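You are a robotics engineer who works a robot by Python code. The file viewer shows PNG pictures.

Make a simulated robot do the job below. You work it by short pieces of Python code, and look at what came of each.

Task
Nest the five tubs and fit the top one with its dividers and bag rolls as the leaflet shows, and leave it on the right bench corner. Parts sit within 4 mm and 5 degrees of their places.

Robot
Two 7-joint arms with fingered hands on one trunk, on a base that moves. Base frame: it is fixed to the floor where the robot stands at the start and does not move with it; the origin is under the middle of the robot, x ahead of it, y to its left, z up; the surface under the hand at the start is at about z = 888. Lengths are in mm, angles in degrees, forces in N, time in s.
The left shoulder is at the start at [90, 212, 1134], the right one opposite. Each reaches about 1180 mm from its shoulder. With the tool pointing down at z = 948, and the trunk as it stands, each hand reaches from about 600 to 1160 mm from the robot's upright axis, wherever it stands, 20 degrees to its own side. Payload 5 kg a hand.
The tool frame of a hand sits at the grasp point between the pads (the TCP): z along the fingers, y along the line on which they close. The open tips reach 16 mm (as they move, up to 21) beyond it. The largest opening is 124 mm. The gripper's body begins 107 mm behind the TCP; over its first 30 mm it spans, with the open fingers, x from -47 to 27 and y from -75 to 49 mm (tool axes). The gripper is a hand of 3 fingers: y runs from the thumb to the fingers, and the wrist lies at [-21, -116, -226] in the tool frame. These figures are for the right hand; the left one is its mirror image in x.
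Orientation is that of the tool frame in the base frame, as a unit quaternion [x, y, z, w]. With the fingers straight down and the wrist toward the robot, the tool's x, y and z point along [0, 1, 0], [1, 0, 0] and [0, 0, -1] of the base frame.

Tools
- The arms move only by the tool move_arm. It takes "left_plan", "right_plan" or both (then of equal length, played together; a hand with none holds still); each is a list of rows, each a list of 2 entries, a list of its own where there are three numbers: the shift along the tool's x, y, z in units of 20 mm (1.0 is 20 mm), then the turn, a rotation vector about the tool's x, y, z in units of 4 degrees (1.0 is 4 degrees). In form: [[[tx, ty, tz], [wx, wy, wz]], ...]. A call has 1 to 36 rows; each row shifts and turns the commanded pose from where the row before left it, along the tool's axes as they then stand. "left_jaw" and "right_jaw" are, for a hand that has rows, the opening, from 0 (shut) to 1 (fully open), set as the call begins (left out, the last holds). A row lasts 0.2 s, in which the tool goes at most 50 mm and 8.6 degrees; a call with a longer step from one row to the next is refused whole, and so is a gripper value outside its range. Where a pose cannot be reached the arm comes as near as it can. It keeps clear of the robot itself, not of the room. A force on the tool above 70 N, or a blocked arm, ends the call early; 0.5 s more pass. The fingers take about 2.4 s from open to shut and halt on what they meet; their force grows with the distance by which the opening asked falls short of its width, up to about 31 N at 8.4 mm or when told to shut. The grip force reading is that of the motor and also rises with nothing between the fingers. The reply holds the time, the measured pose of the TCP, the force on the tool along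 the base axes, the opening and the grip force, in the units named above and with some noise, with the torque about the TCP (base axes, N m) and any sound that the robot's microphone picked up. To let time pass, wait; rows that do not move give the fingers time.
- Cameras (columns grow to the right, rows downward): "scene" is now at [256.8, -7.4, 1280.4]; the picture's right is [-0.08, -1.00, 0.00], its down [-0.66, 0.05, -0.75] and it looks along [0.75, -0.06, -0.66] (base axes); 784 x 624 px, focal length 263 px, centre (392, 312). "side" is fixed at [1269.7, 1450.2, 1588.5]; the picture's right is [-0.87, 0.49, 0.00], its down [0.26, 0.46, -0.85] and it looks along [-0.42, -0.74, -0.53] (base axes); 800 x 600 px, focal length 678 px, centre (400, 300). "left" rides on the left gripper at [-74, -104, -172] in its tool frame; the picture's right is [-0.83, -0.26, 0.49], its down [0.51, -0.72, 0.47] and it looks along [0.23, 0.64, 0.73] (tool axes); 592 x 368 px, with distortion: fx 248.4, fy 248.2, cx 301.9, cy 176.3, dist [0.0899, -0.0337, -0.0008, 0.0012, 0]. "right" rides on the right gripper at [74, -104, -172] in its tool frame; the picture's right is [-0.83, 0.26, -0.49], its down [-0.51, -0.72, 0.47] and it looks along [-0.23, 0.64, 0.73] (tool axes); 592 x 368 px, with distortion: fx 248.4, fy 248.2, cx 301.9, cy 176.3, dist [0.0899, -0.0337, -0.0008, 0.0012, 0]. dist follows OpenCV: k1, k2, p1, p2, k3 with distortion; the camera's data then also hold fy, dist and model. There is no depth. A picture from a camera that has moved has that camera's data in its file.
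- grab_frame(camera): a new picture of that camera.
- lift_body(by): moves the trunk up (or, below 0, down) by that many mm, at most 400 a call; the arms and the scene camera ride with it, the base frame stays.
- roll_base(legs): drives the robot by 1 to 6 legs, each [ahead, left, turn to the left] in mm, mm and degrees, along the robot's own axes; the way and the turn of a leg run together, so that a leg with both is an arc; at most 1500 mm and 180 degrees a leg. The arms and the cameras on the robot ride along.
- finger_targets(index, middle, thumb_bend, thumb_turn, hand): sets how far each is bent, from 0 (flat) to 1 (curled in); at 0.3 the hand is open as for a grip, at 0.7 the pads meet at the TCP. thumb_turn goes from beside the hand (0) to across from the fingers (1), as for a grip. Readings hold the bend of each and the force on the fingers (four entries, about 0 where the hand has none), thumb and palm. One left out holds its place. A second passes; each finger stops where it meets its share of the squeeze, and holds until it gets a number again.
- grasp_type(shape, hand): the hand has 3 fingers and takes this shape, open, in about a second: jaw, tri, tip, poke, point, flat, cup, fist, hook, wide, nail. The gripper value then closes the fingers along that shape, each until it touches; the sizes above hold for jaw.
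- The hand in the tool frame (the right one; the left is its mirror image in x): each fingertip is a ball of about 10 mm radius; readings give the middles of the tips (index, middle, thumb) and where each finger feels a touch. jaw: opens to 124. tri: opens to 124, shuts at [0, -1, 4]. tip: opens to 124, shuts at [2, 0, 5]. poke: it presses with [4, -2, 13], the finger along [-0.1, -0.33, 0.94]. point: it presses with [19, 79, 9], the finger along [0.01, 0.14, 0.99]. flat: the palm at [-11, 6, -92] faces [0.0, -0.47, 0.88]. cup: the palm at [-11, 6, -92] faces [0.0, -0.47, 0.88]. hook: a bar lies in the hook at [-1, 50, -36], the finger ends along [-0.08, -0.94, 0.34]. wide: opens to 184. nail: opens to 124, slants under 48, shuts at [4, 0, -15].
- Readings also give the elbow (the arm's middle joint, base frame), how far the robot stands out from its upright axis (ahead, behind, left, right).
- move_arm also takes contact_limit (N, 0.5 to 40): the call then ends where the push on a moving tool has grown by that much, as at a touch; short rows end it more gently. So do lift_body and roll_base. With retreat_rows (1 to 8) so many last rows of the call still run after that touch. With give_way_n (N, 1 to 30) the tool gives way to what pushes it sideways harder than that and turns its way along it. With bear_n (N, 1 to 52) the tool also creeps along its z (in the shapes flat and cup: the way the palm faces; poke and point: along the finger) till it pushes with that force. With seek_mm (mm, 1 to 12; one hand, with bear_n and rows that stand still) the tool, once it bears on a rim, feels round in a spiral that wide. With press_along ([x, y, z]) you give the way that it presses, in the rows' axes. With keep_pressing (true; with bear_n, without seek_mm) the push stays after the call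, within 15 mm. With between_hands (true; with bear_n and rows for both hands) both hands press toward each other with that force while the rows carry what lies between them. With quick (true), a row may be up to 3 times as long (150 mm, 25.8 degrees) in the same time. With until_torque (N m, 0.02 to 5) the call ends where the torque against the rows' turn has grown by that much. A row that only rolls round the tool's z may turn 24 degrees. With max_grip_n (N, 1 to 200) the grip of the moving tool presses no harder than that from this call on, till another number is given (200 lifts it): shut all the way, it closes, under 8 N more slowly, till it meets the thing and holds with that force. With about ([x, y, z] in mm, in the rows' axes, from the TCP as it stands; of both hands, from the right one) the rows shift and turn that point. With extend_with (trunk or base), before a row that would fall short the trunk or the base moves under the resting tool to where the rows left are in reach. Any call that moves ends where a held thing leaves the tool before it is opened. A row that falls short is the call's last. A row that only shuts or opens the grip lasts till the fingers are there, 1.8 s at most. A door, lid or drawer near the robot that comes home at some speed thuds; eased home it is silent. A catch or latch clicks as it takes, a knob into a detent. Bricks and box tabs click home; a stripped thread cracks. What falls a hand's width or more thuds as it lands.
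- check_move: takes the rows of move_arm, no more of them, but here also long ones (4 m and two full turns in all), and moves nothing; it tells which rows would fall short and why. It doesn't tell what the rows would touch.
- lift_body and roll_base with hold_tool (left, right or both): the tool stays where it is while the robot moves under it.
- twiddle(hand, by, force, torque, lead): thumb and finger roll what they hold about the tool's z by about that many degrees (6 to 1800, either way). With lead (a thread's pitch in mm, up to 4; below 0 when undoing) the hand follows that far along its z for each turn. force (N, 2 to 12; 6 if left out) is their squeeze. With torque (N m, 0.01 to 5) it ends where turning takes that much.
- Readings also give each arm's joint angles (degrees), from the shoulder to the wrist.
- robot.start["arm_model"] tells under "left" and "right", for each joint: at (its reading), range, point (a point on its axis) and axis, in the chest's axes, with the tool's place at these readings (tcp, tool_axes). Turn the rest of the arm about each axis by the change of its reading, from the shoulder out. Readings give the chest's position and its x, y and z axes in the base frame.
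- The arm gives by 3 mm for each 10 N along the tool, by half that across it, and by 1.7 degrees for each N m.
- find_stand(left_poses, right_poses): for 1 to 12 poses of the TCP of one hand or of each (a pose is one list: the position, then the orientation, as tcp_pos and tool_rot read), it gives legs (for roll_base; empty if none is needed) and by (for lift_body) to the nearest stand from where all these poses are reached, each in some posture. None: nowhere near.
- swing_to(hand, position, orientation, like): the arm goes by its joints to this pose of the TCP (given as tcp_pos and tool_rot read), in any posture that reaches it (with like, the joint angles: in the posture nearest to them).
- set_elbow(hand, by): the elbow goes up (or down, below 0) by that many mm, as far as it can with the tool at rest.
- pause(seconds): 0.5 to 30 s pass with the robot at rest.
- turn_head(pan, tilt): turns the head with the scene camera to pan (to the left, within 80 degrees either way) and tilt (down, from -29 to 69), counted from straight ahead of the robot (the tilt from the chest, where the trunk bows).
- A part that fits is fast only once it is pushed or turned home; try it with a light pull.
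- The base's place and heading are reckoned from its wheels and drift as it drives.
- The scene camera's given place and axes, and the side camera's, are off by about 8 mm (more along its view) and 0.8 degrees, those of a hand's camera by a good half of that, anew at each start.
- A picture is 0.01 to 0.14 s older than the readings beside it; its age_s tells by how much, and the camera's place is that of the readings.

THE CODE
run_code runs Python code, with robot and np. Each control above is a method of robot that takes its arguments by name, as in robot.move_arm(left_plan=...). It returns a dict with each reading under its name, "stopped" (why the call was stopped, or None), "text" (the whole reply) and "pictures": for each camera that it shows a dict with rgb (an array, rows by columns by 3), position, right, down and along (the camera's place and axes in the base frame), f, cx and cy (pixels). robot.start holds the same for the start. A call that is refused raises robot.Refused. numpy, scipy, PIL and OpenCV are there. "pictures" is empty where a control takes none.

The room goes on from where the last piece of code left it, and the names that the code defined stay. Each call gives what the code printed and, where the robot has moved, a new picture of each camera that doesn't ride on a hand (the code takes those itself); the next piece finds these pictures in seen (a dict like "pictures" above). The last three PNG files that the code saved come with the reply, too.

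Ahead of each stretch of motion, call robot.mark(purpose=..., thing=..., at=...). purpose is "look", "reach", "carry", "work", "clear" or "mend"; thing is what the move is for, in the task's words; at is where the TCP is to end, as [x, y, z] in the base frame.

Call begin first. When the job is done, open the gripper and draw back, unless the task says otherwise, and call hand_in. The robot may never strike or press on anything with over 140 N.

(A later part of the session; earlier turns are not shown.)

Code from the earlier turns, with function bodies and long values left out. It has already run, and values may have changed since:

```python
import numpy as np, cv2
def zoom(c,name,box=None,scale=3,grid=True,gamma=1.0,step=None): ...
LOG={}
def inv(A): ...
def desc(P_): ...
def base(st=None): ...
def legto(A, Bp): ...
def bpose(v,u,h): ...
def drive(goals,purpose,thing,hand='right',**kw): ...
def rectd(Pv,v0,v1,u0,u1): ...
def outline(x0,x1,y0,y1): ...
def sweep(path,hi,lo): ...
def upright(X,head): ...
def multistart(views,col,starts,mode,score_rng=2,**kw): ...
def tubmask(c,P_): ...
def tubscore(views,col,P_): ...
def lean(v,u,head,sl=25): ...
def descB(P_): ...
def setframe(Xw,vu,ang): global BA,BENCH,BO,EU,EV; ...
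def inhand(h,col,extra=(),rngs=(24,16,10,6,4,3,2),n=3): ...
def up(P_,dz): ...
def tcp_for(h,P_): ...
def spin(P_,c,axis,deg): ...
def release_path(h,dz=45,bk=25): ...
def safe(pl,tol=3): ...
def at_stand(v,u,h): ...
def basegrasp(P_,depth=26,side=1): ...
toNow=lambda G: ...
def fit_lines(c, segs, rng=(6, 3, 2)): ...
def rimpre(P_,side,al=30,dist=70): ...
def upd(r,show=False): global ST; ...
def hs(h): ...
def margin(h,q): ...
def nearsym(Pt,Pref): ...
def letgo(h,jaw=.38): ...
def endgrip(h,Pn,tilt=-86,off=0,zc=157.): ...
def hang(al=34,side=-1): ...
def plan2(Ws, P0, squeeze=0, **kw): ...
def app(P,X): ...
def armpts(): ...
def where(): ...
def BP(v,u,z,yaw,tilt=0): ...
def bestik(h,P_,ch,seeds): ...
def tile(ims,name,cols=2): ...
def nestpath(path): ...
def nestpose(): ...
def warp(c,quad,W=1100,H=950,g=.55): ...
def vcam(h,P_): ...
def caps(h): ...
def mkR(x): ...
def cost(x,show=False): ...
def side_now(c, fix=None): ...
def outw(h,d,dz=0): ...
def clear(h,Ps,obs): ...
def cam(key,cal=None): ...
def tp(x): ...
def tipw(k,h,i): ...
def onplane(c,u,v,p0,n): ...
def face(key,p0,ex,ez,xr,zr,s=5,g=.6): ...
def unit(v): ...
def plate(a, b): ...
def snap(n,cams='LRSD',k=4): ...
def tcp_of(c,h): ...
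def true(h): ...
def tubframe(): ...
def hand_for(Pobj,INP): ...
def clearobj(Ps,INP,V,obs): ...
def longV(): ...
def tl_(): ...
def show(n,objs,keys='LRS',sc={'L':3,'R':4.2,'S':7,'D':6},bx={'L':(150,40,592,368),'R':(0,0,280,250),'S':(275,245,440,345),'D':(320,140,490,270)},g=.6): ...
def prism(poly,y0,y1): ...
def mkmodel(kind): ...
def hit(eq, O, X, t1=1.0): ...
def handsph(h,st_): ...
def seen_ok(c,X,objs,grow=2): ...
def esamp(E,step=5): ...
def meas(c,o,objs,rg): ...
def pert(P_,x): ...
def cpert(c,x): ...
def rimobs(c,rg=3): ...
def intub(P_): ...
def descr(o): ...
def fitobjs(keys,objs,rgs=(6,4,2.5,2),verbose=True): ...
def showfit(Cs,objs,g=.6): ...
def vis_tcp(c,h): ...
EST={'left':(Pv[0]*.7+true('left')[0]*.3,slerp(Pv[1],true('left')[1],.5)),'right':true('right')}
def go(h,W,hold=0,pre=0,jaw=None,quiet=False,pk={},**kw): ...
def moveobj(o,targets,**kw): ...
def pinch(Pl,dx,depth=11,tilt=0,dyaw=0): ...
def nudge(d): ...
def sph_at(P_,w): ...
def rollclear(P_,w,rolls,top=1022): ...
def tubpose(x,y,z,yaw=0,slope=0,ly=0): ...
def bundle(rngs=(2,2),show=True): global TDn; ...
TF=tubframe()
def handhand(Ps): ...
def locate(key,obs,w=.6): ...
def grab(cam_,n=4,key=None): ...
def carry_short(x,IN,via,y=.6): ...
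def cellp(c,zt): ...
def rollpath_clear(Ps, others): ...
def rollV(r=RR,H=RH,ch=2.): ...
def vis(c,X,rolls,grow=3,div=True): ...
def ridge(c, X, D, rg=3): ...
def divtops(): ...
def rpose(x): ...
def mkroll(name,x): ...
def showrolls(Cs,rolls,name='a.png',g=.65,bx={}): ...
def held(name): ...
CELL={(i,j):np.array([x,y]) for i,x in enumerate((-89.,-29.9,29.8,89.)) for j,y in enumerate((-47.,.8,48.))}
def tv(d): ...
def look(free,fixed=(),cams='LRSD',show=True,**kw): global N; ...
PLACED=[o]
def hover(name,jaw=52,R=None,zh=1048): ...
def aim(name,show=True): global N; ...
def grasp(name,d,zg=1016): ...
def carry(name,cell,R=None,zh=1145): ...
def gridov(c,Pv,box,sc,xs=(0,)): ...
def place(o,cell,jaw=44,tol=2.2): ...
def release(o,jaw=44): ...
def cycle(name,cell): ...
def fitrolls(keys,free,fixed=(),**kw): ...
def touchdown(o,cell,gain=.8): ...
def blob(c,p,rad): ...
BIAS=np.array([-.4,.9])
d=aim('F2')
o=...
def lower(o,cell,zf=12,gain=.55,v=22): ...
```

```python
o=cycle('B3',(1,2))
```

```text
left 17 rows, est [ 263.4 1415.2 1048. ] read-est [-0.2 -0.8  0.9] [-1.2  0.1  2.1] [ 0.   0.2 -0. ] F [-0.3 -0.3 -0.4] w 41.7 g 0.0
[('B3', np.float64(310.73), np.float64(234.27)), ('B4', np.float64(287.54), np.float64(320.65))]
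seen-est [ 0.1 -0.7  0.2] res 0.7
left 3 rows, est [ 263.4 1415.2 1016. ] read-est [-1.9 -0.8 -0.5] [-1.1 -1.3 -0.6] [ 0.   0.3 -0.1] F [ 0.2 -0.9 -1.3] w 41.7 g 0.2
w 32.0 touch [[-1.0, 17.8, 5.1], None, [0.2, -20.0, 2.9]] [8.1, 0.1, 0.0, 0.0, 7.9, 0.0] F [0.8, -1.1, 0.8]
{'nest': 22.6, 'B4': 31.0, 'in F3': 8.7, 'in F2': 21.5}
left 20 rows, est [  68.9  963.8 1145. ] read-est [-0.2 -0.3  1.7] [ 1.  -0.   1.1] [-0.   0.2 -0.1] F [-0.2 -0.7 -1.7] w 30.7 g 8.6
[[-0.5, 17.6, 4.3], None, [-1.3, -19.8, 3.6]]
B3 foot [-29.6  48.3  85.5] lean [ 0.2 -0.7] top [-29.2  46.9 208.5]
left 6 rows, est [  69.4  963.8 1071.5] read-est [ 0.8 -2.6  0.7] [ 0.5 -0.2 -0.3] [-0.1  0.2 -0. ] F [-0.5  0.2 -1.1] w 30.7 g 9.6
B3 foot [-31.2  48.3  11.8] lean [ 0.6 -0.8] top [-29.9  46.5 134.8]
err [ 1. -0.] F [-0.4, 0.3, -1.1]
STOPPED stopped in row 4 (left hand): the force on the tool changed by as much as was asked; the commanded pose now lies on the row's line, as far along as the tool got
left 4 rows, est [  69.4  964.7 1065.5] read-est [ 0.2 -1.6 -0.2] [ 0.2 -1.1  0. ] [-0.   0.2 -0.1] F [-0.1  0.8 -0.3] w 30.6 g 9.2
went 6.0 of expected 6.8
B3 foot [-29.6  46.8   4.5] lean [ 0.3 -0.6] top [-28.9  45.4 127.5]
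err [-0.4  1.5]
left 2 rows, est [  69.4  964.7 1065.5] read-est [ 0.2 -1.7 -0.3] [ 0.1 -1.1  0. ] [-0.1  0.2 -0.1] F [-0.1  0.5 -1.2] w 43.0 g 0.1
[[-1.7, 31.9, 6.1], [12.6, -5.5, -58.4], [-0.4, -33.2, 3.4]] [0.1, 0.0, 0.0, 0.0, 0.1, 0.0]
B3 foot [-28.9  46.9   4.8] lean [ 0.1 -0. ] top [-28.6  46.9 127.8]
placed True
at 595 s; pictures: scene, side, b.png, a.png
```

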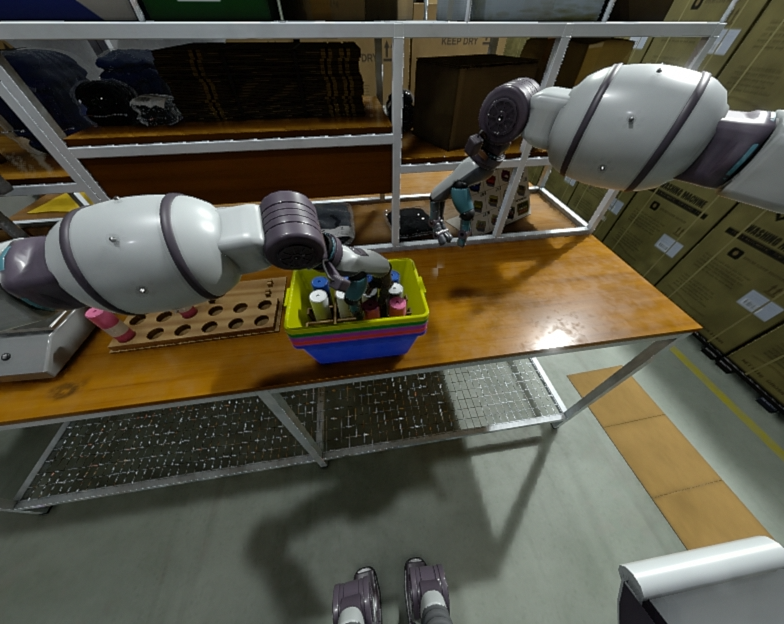

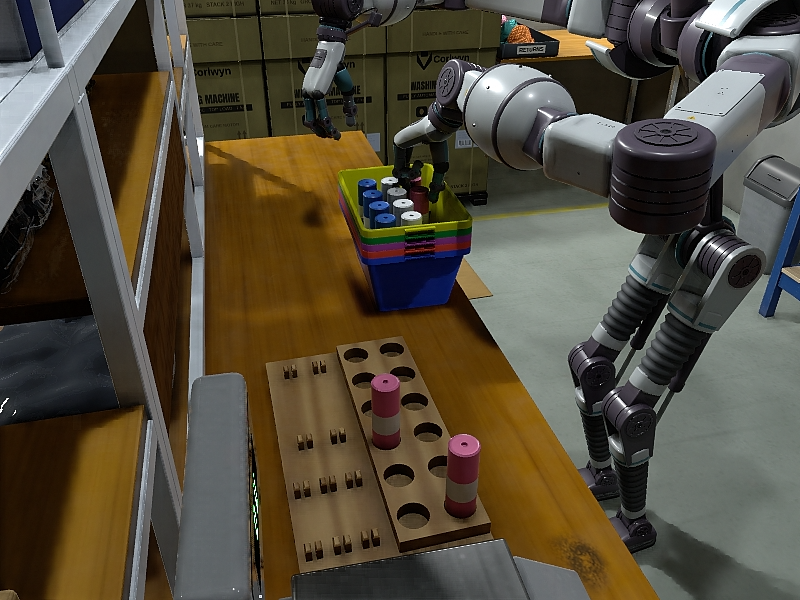

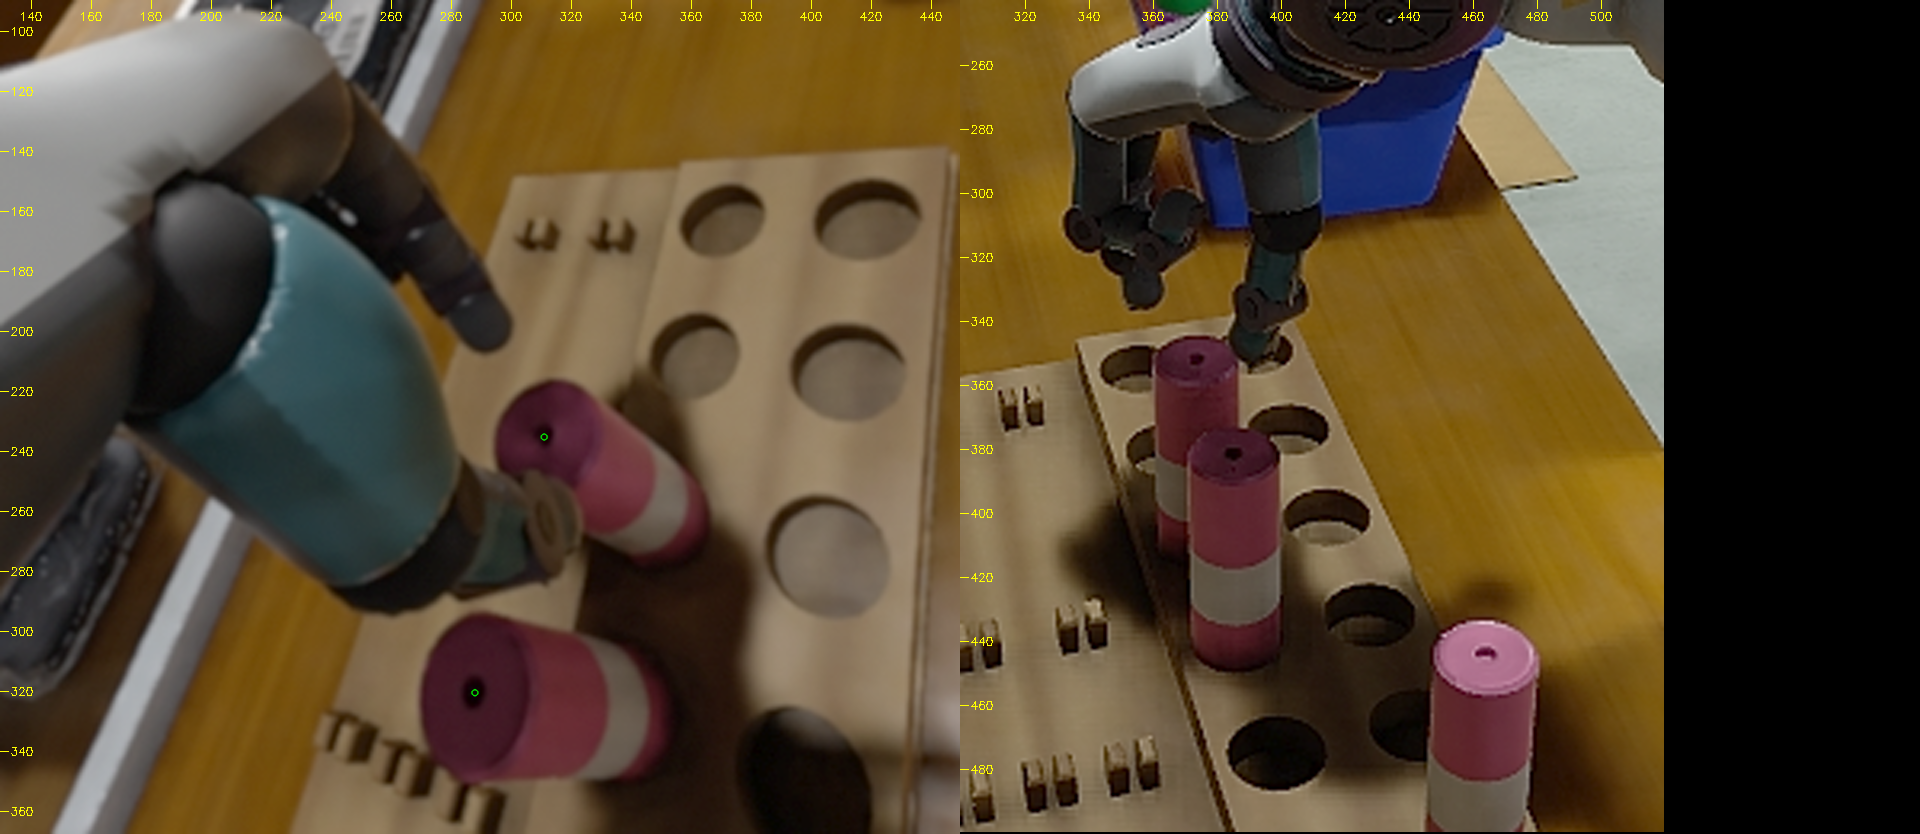

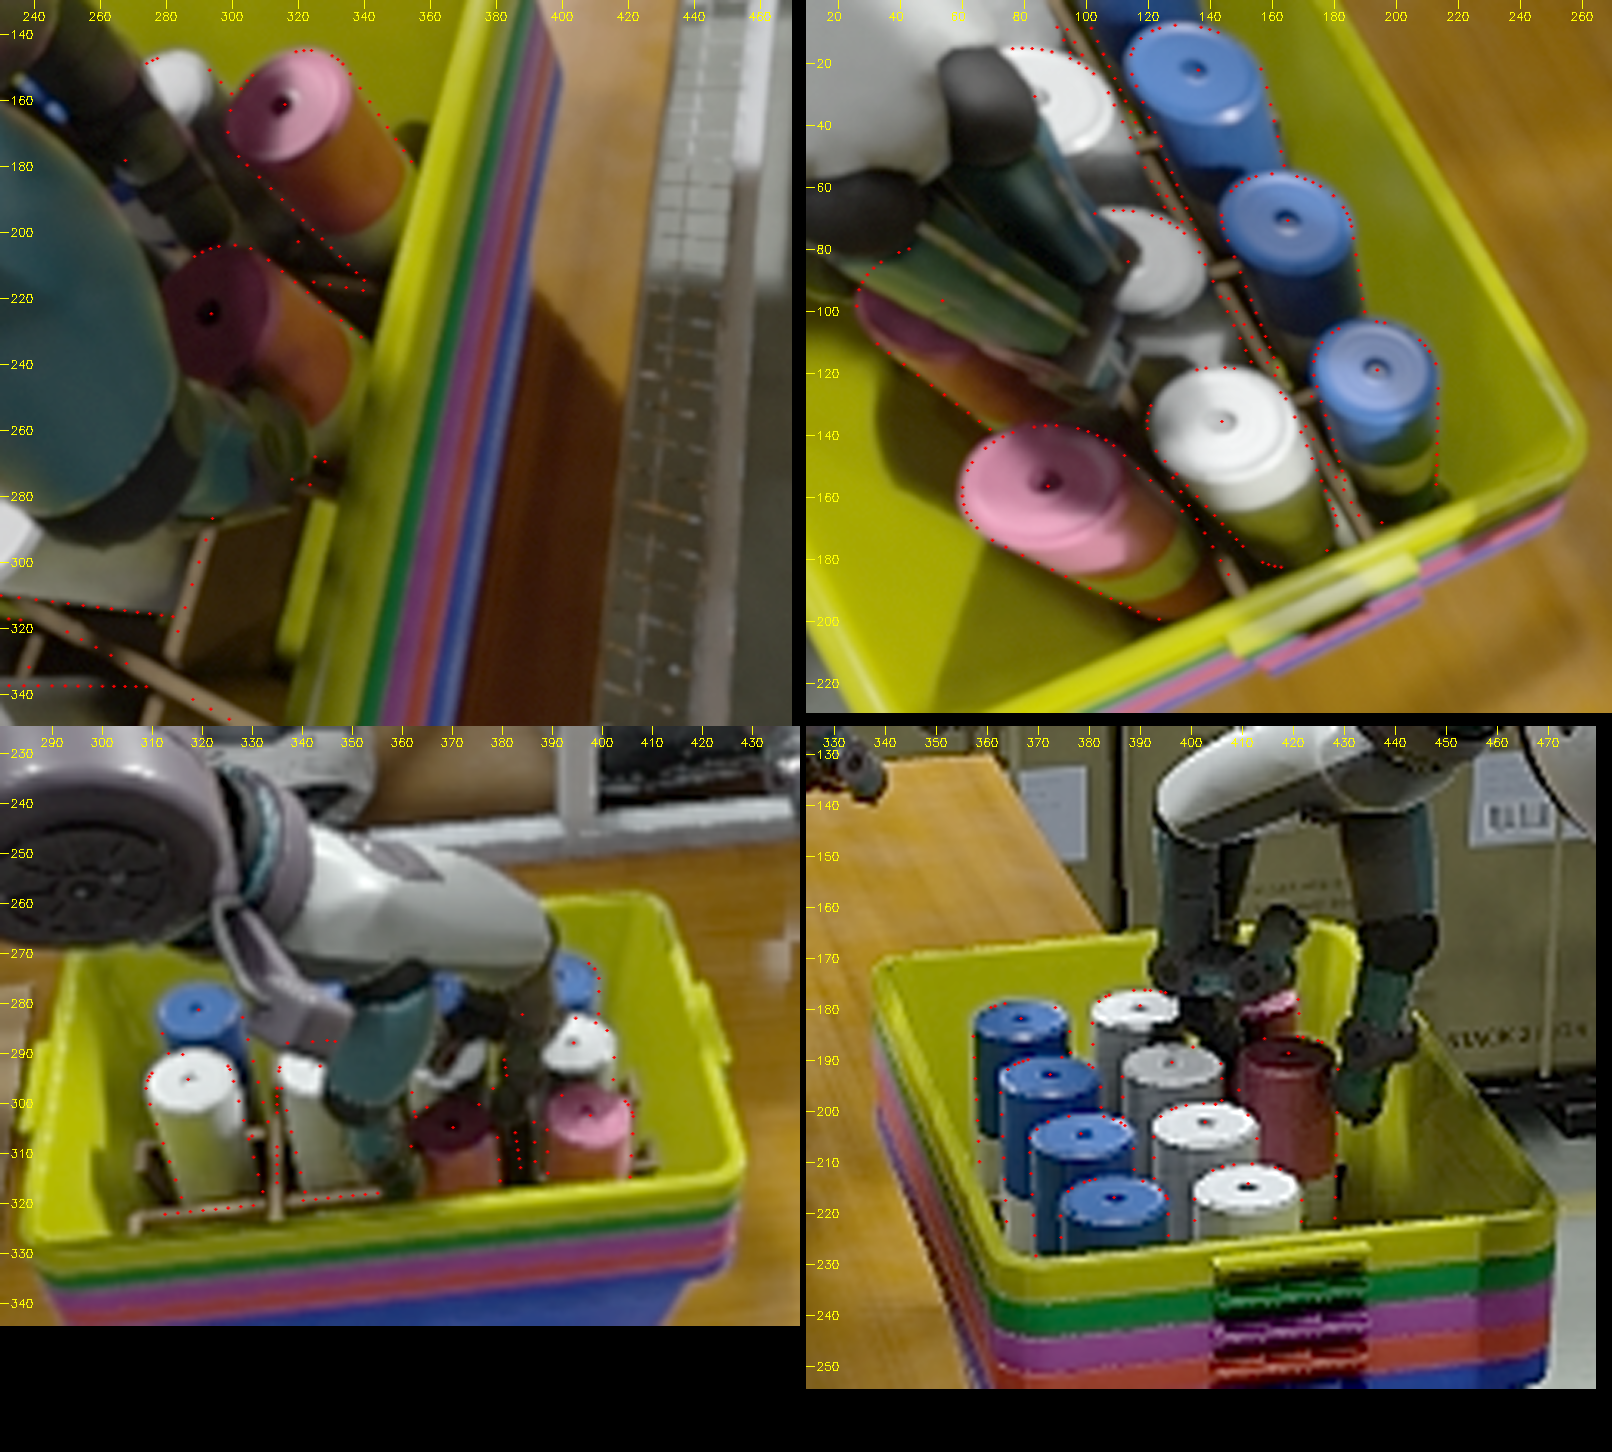

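```python
for i in(2,3): CELL[(i,2)][1]=47.6
o=cycle('B4',(2,2))
```

```text
left 17 rows, est [ 262.4 1485.  1048. ] read-est [ 0.8 -1.2 -0.7] [ 1.2 -2.1 -1.6] [-0.1  0.2 -0.1] F [-0.  -0.3 -0.3] w 43.1 g 0.0
[('B4', np.float64(309.34), np.float64(235.43))]
seen-est [-0.  -1.7 -1.2] res 0.3
left 3 rows, est [ 262.4 1485.  1016. ] read-est [-1.4 -1.3 -2.2] [-1.1 -0.6 -2.5] [-0.1  0.2 -0.1] F [-0.5 -0.1  0.1] w 43.1 g 0.0
w 34.2 touch [[-1.3, 18.3, 5.1], None, [-1.2, -19.5, 2.9]] [7.7, 0.0, 0.0, 0.1, 7.8, 0.0] F [0.4, 0.0, -0.4]
{'nest': 23.0, 'in F5': 9.1, 'in B3': 19.6}
left 20 rows, est [  70.6 1023.5 1145. ] read-est [0.8 1.7 0.2] [ 0.9  1.3 -0.7] [ 0.   0.2 -0.1] F [-0.4  0.6 -0.8] w 34.2 g 9.3
[[-0.8, 17.9, 5.1], None, [-1.0, -19.7, 3.5]]
B4 foot [31.  46.8 85.5] lean [ 0.8 -1. ] top [ 32.7  44.7 208.5]
left 6 rows, est [  70.4 1022.9 1071.5] read-est [-0.7  0.1 -0.5] [1.1 0.7 0.6] [-0.1  0.3 -0. ] F [ 0.3 -0.1 -0.8] w 34.2 g 8.6
B4 foot [30.  47.8 11.7] lean [ 0.7 -0.9] top [ 31.5  45.9 134.7]
err [-0.5  0.1] F [0.3, -0.2, -0.8]
STOPPED stopped in row 4 (left hand): the force on the tool changed by as much as was asked; the commanded pose now lies on the row's line, as far along as the tool got
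left 4 rows, est [  70.3 1022.6 1062.8] read-est [-1.8 -0.4  0.6] [ 0.   0.8 -0.6] [0.  0.3 0.1] F [-0.8  0.1  0.2] w 34.2 g 9.3
went 8.7 of expected 6.7
B4 foot [29.4 48.5  4.7] lean [ 0.7 -0.7] top [ 30.8  46.9 127.7]
err [ 0.2 -0.6]
left 2 rows, est [  70.3 1022.6 1062.8] read-est [-1.8 -0.5  0.6] [ 0.1  0.9 -0.7] [0.  0.3 0.1] F [-0.8 -0.1  0.1] w 43.5 g 0.0
[[-0.8, 32.0, 5.1], [12.9, -4.0, -58.5], [-0.5, -33.7, 3.1]] [0.1, 0.0, 0.1, 0.0, 0.1, 0.1]
B4 foot [29.4 47.4  4.3] lean [ 0.1 -0. ] top [ 29.6  47.3 127.3]
placed True
at 612 s; pictures: scene, side, b.png, a.png
```

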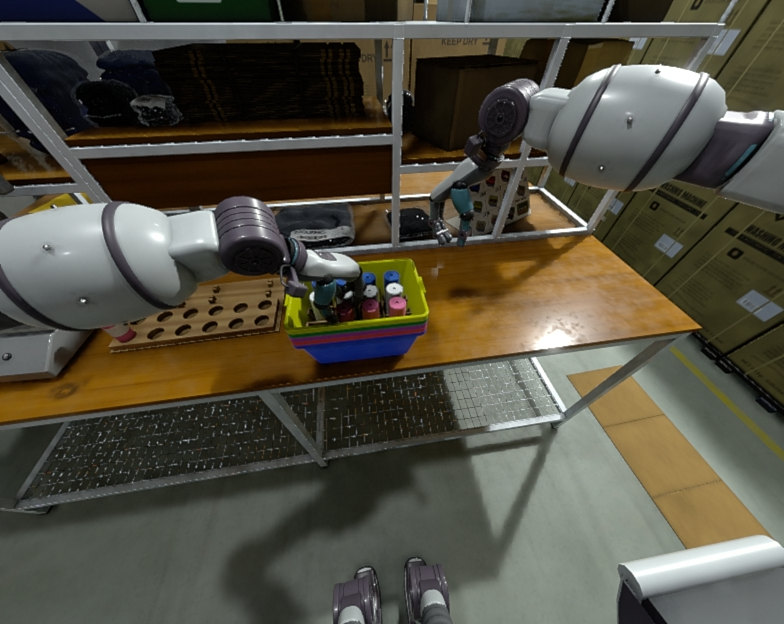

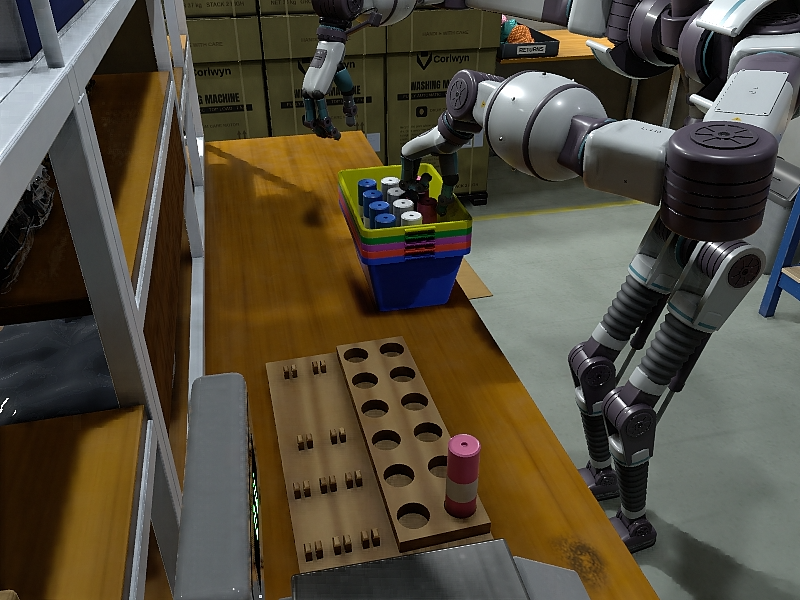

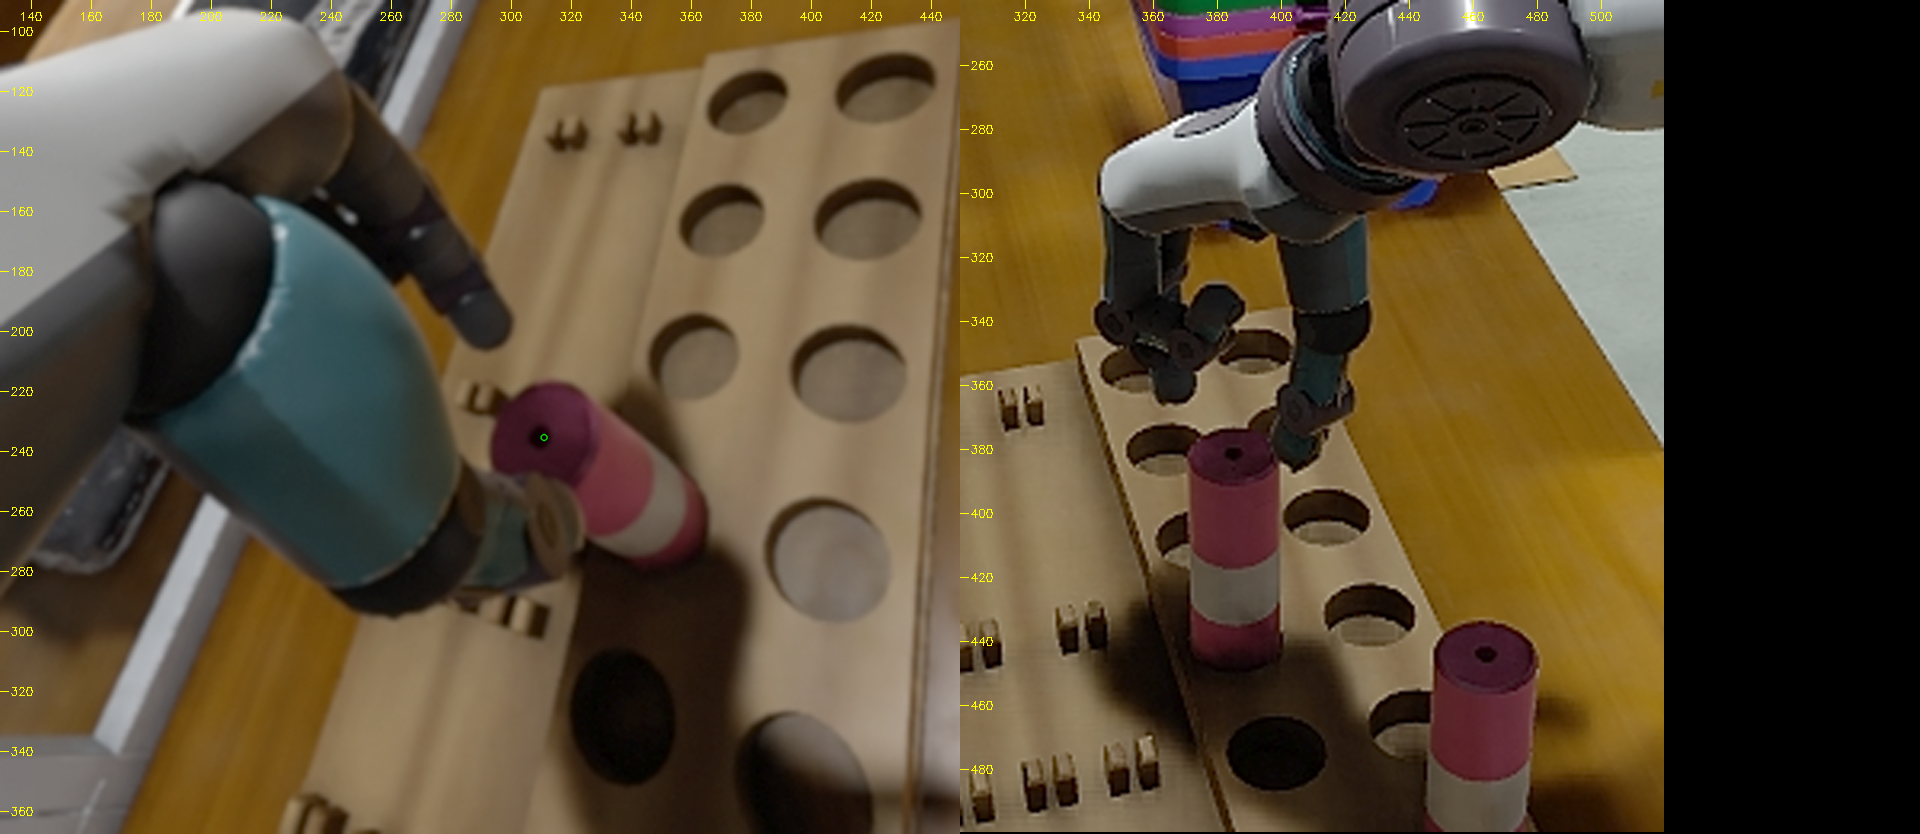

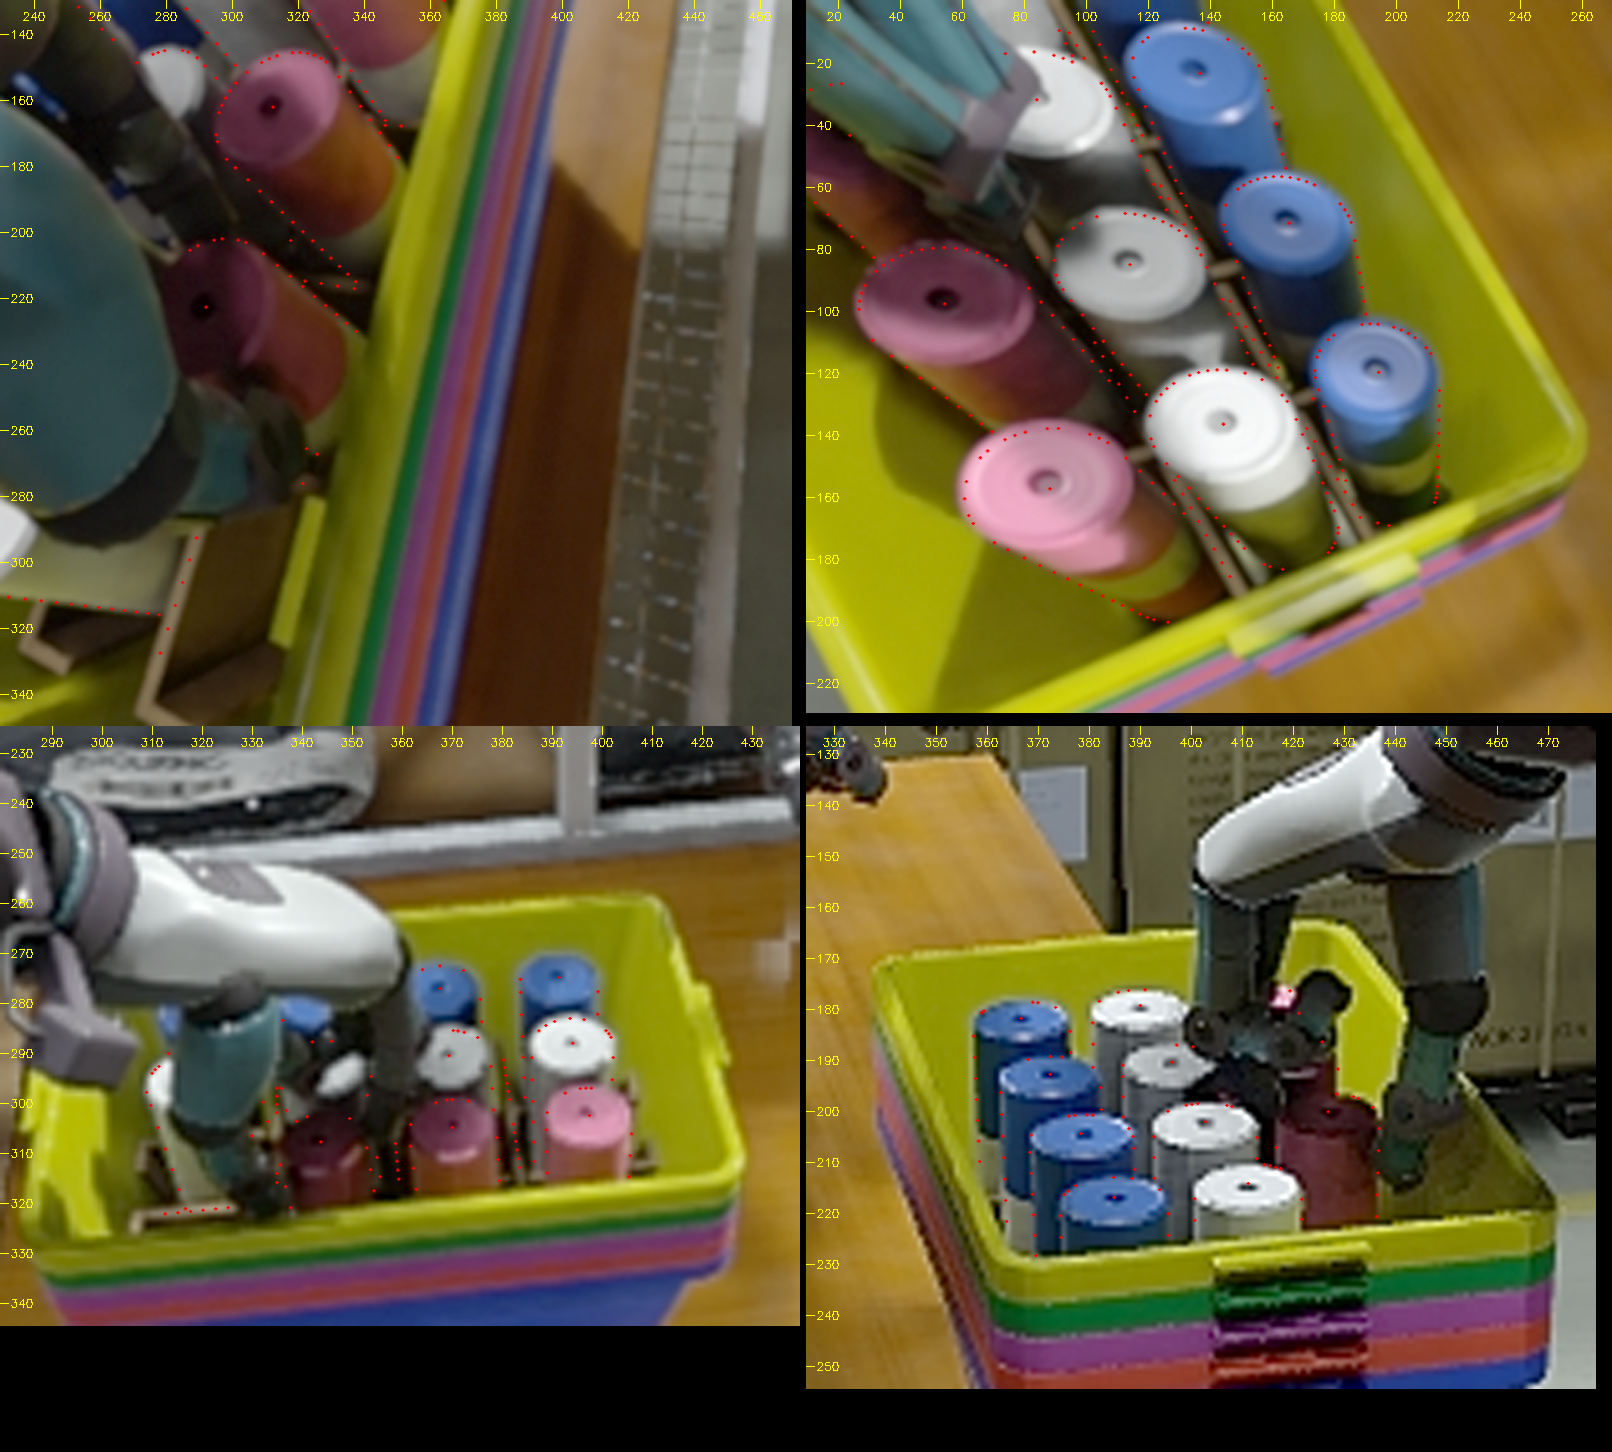

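```python
o=cycle('F6',(3,2))
```

```text
left 18 rows, est [ 198.3 1624.2 1048. ] read-est [-0.6 -0.1 -0.2] [ 0.6  1.7 -0.2] [-0.   0.2 -0.1] F [-1.  -0.  -0.1] w 44.0 g 0.1
[('F6', np.float64(308.37), np.float64(233.4))]
seen-est [-1.8 -0.1 -0.9] res 0.3
left 3 rows, est [ 198.3 1624.2 1016. ] read-est [ 0.   1.  -0.7] [ 0.   0.9 -1.1] [ 0.1  0.2 -0. ] F [-0.2  0.7  0.3] w 44.0 g 0.1
w 35.6 touch [[-0.9, 17.5, 5.4], None, [-1.6, -19.7, 3.4]] [7.5, 0.0, 0.0, 0.0, 7.4, 0.0] F [0.0, 0.1, 0.0]
{'nest': 23.0, 'in B6': 7.2, 'in B4': 20.6}
left 21 rows, est [  71.8 1082.7 1145. ] read-est [ 0.4 -0.6  1.7] [ 1.3 -1.  -0.8] [-0.1  0.2  0.1] F [ 0.  -0.6 -0.6] w 35.5 g 8.8
[[-1.1, 17.4, 4.9], None, [-0.9, -20.4, 3.2]]
F6 foot [87.3 46.7 86.1] lean [0.5 0.2] top [ 88.3  47.1 209.1]
left 6 rows, est [  71.8 1083.8 1070.9] read-est [ 0.4  0.5 -1.2] [ 2.5  2.7 -0.1] [ 0.   0.3 -0.1] F [ 0.1 -0.9 -1.3] w 35.5 g 8.8
F6 foot [89.9 45.4 10.4] lean [0.6 0.2] top [ 91.2  45.7 133.4]
err [-1.1  2.2] F [-0.1, -0.9, -1.3]
STOPPED stopped in row 4 (left hand): the force on the tool changed by as much as was asked; the commanded pose now lies on the row's line, as far along as the tool got
left 4 rows, est [  70.  1082.9 1064.3] read-est [ 2.6 -0.2  0.2] [ 3.1 -0.6 -0.3] [ 0.1  0.3 -0. ] F [ 0.5  1.2 -0.4] w 35.6 g 9.4
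went 6.6 of expected 5.4
F6 foot [87.2 45.9  4.6] lean [0.6 0.2] top [ 88.5  46.4 127.6]
err [1.6 1.6]
left 2 rows, est [  70.  1082.9 1064.3] read-est [ 2.6 -0.3  0.2] [ 3.1 -0.6 -0.4] [ 0.1  0.3 -0. ] F [ 0.4 -0.3  0.2] w 45.6 g 0.1
[[-0.7, 30.9, 5.6], [11.7, -4.5, -59.1], [-0.4, -32.4, 2.4]] [0.0, 0.1, 0.0, 0.1, 0.0, 0.0]
F6 foot [87.3 46.9  4.6] lean [-0.  0.] top [ 87.3  47.  127.6]
placed True
at 629 s; pictures: scene, side, b.png, a.png
```

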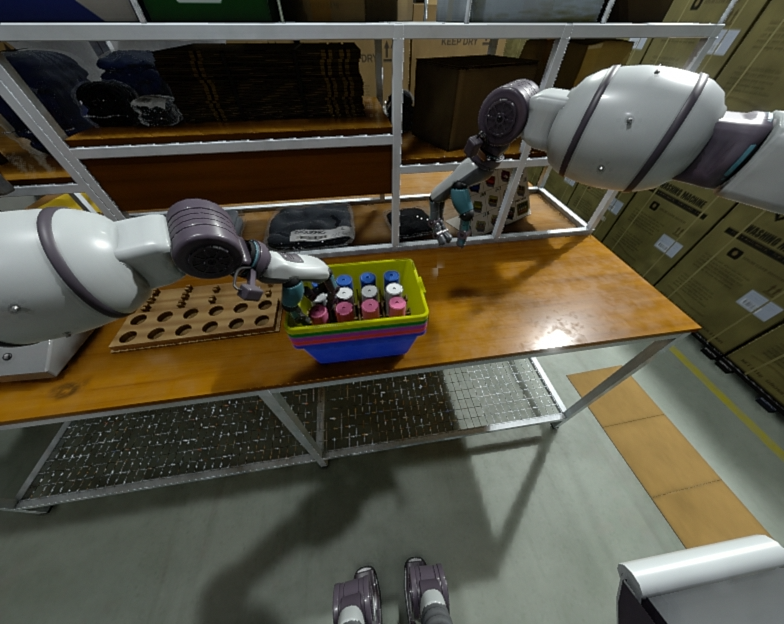

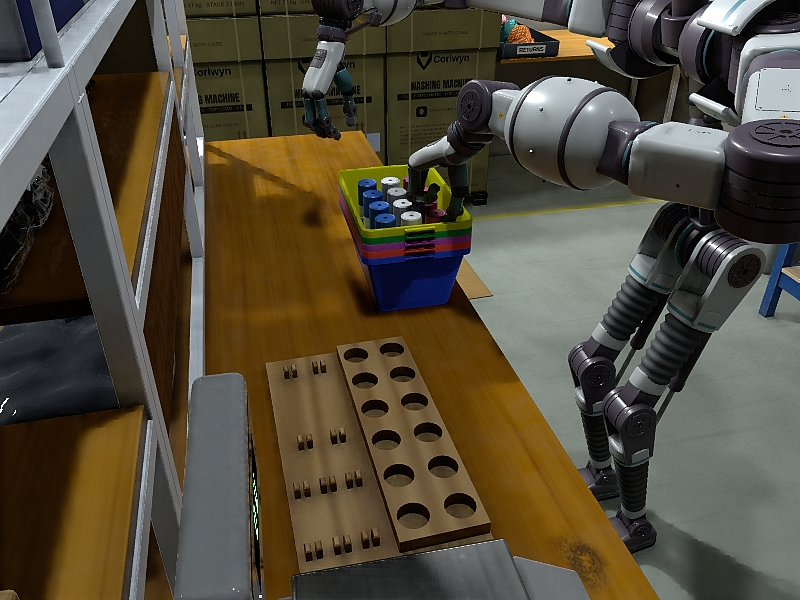

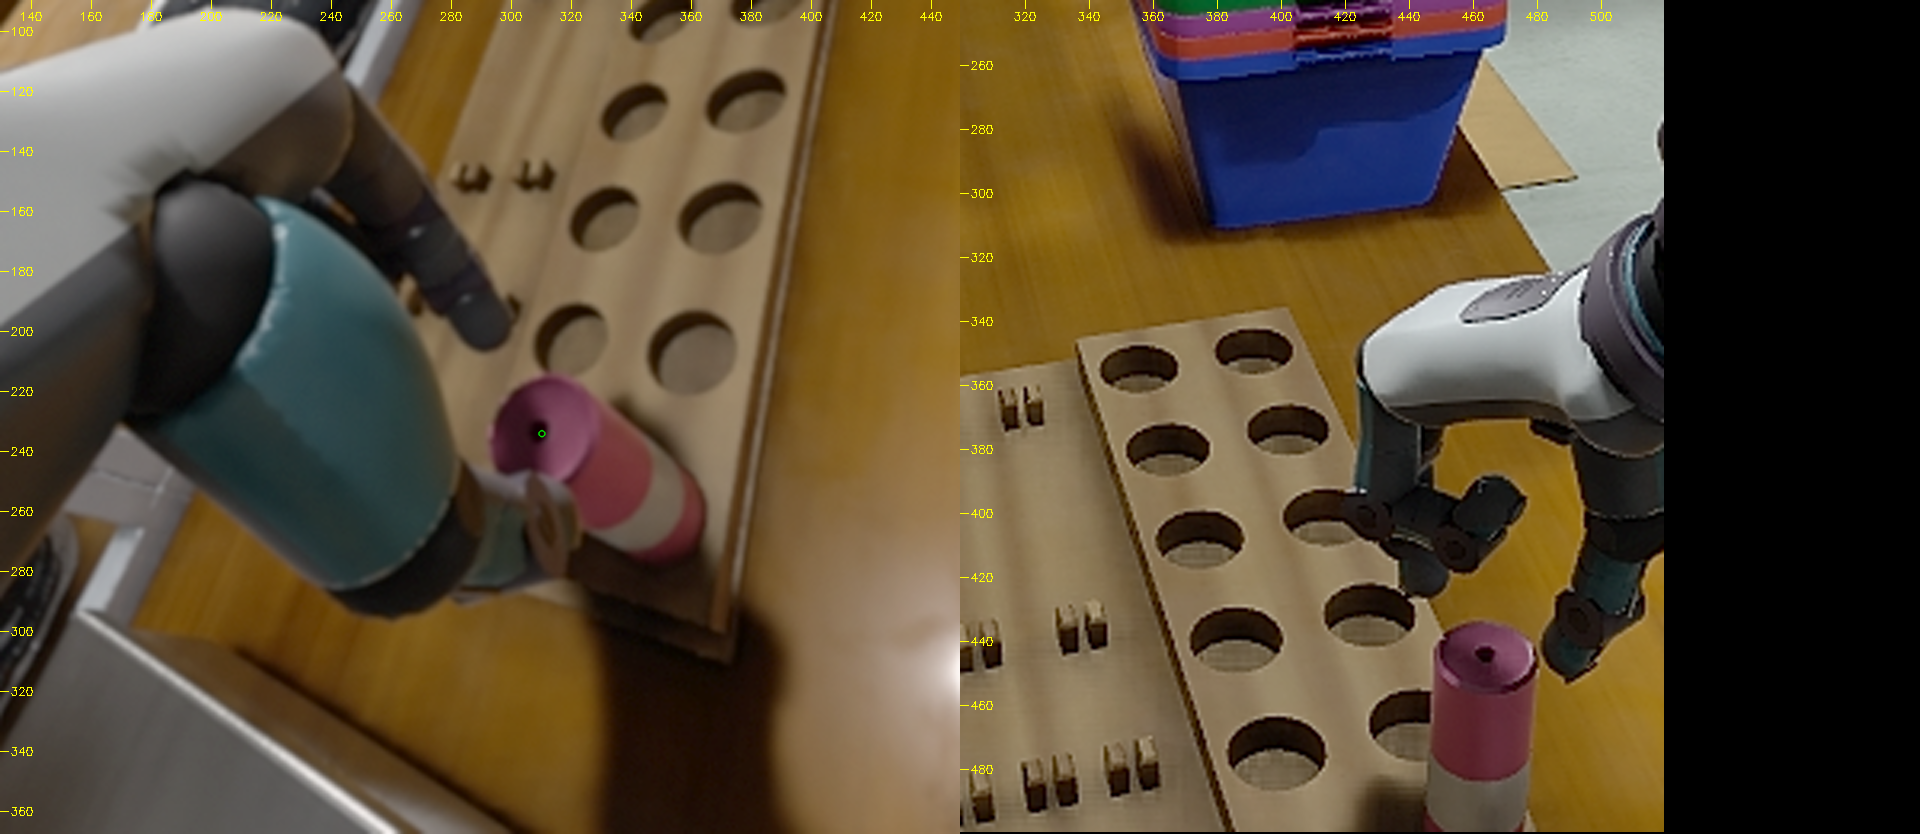

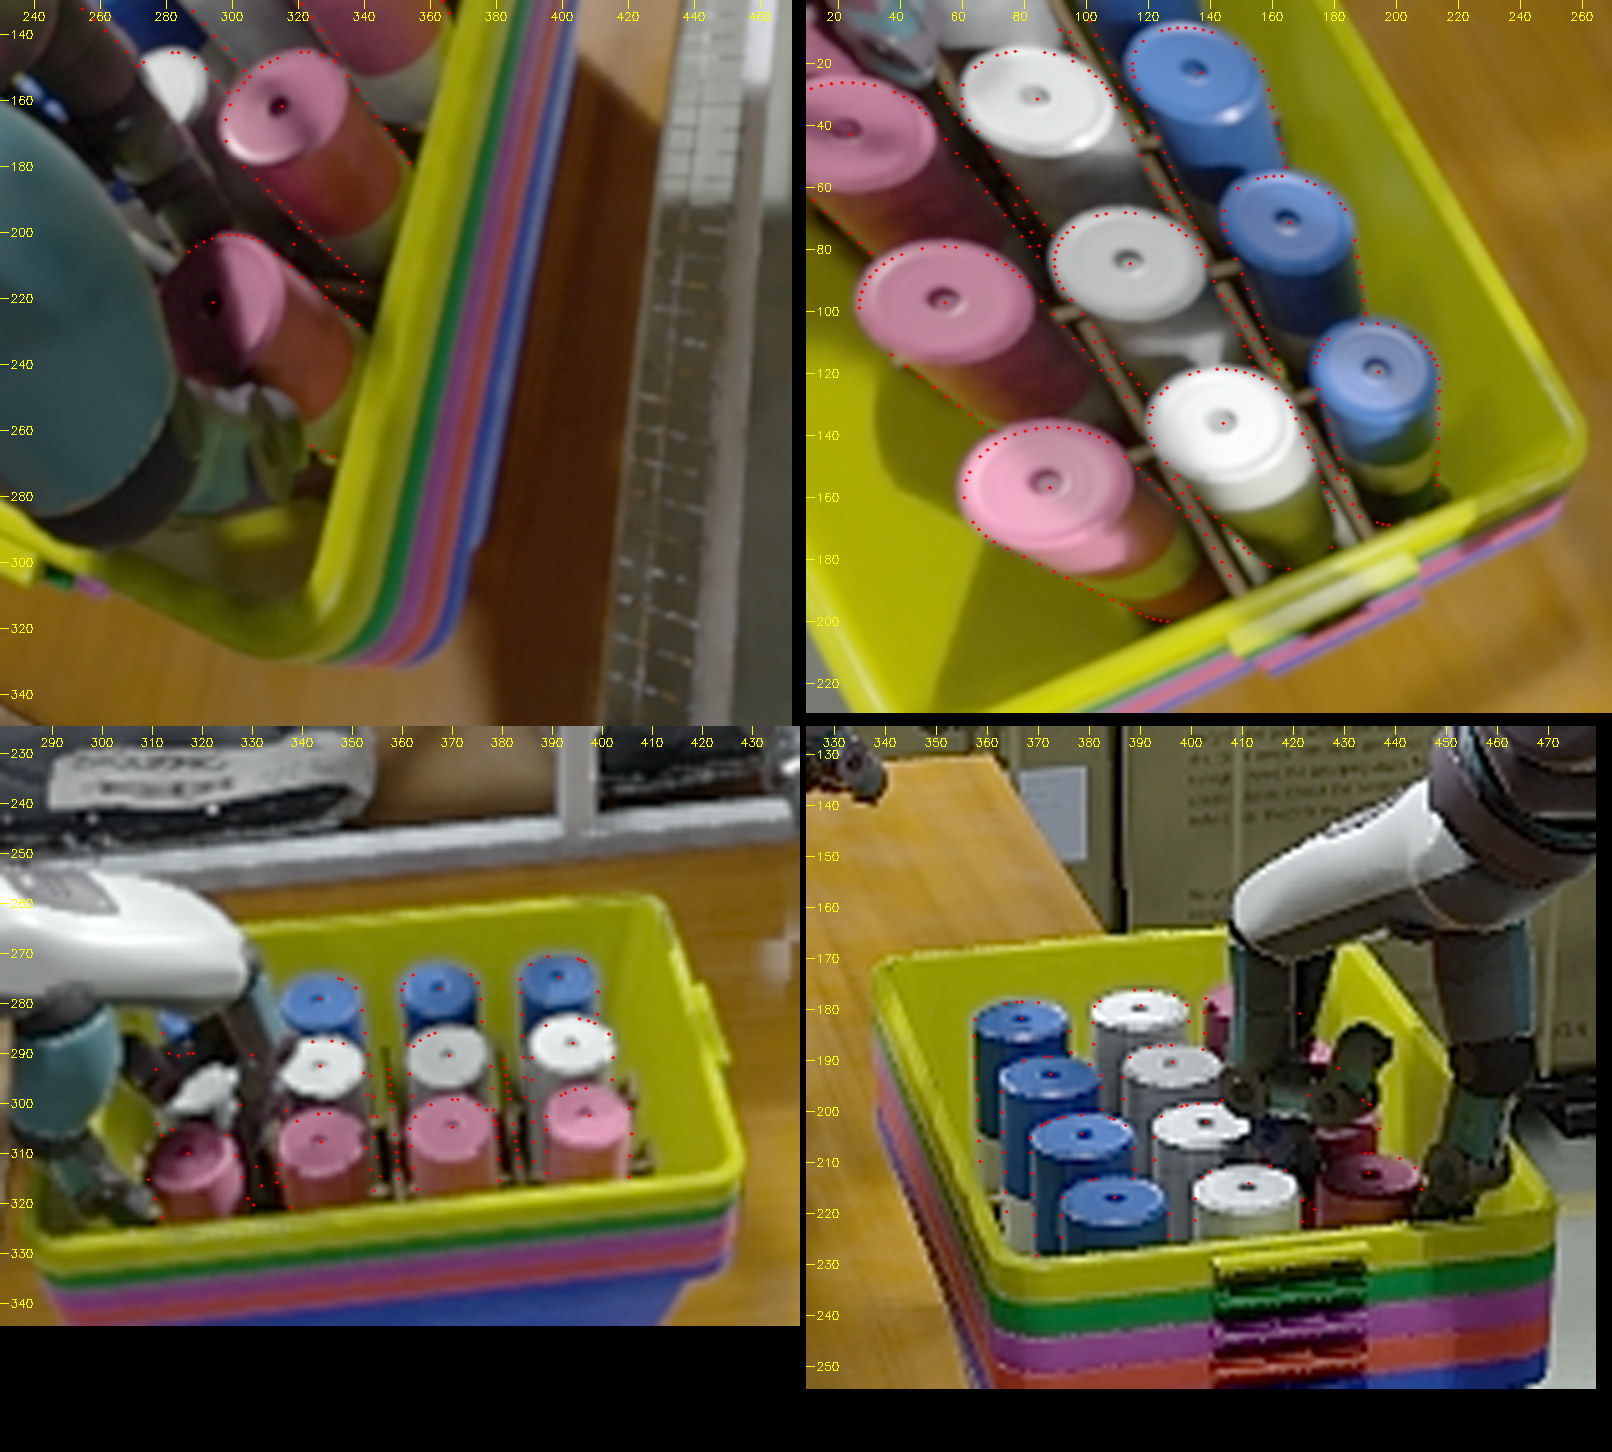

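```python
tile([zoom(LOG[k],None,(150,60,470,330),2.2,gamma=.6) for k in('L14','R14','L16','R16','L20','R20')],'a.png',2)
tile([zoom(LOG[k],None,(240,180,560,420),2.5,gamma=.7) for k in('S13','S15','S16','S20')],'b.png',2)
for k in('L14','R14','L16','R16','L20','R20'):
    s=LOG[k].get('state',{}); h='left' if k[0]=='L' else 'right'; print(k,s.get(h+'_shape'),s.get(h+'_grip_width'),s.get(h+'_fingertips'),s.get(h+'_touch'),s.get(h+'_wrist_force'),s.get(h+'_joint angles'))
```

```text
L14 jaw 40.3 [[-7.7, 29.0, 5.7], [15.1, 28.1, 5.1], [0.0, -34.0, 2.0]] [[-4.1, 3.6, 1.9], [12.5, 2.3, 2.1], [1.3, -1.7, 4.1]] [0.2, -0.6, -0.4] [40.8, 17.4, -51.0, 127.0, -24.8, -78.3, 50.7]
R14 jaw 45.4 [[7.7, 33.6, 4.4], [-15.6, 33.8, 4.5], [-0.6, -34.8, 3.7]] [[8.2, 0.3, 2.0], [-17.7, 1.2, 1.9], [-0.1, -4.7, 3.1]] [-0.2, 0.2, 0.4] [48.3, 34.8, 3.5, 130.8, 34.6, -104.0, 20.4]
L16 wide 183.6 [[-8.9, 100.7, -19.2], [16.6, 102.2, -18.0], [-0.5, -102.7, -19.2]] [[-4.1, 3.6, 1.9], [12.5, 2.3, 2.1], [1.3, -1.7, 4.1]] [-0.2, 0.2, 0.8] [48.9, 44.1, 0.0, 102.7, 67.9, -87.8, 27.8]
R16 jaw 45.4 [[7.7, 33.6, 4.4], [-15.6, 33.8, 4.5], [-0.6, -34.8, 3.7]] [[8.2, 0.3, 2.0], [-17.7, 1.2, 1.9], [-0.1, -4.7, 3.1]] [-0.7, 0.7, 0.1] [39.6, 44.5, 38.6, 95.3, 85.4, -97.8, -37.6]
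L20 wide 117.1 [[-7.7, 69.8, 5.4], [15.8, 68.8, 5.7], [-0.1, -69.2, 3.3]] None [0.2, 0.5, 0.1] [66.4, 48.6, -47.6, 78.3, 111.0, -82.5, 103.9]
R20 jaw 115.6 [[7.9, 67.3, 5.7], [-15.4, 66.8, 4.5], [0.0, -68.0, 3.0]] None [-0.8, -0.1, -0.5] [96.1, 64.5, -97.6, 81.9, 139.8, -63.1, 92.0]
at 629 s; pictures: a.png, b.png
```

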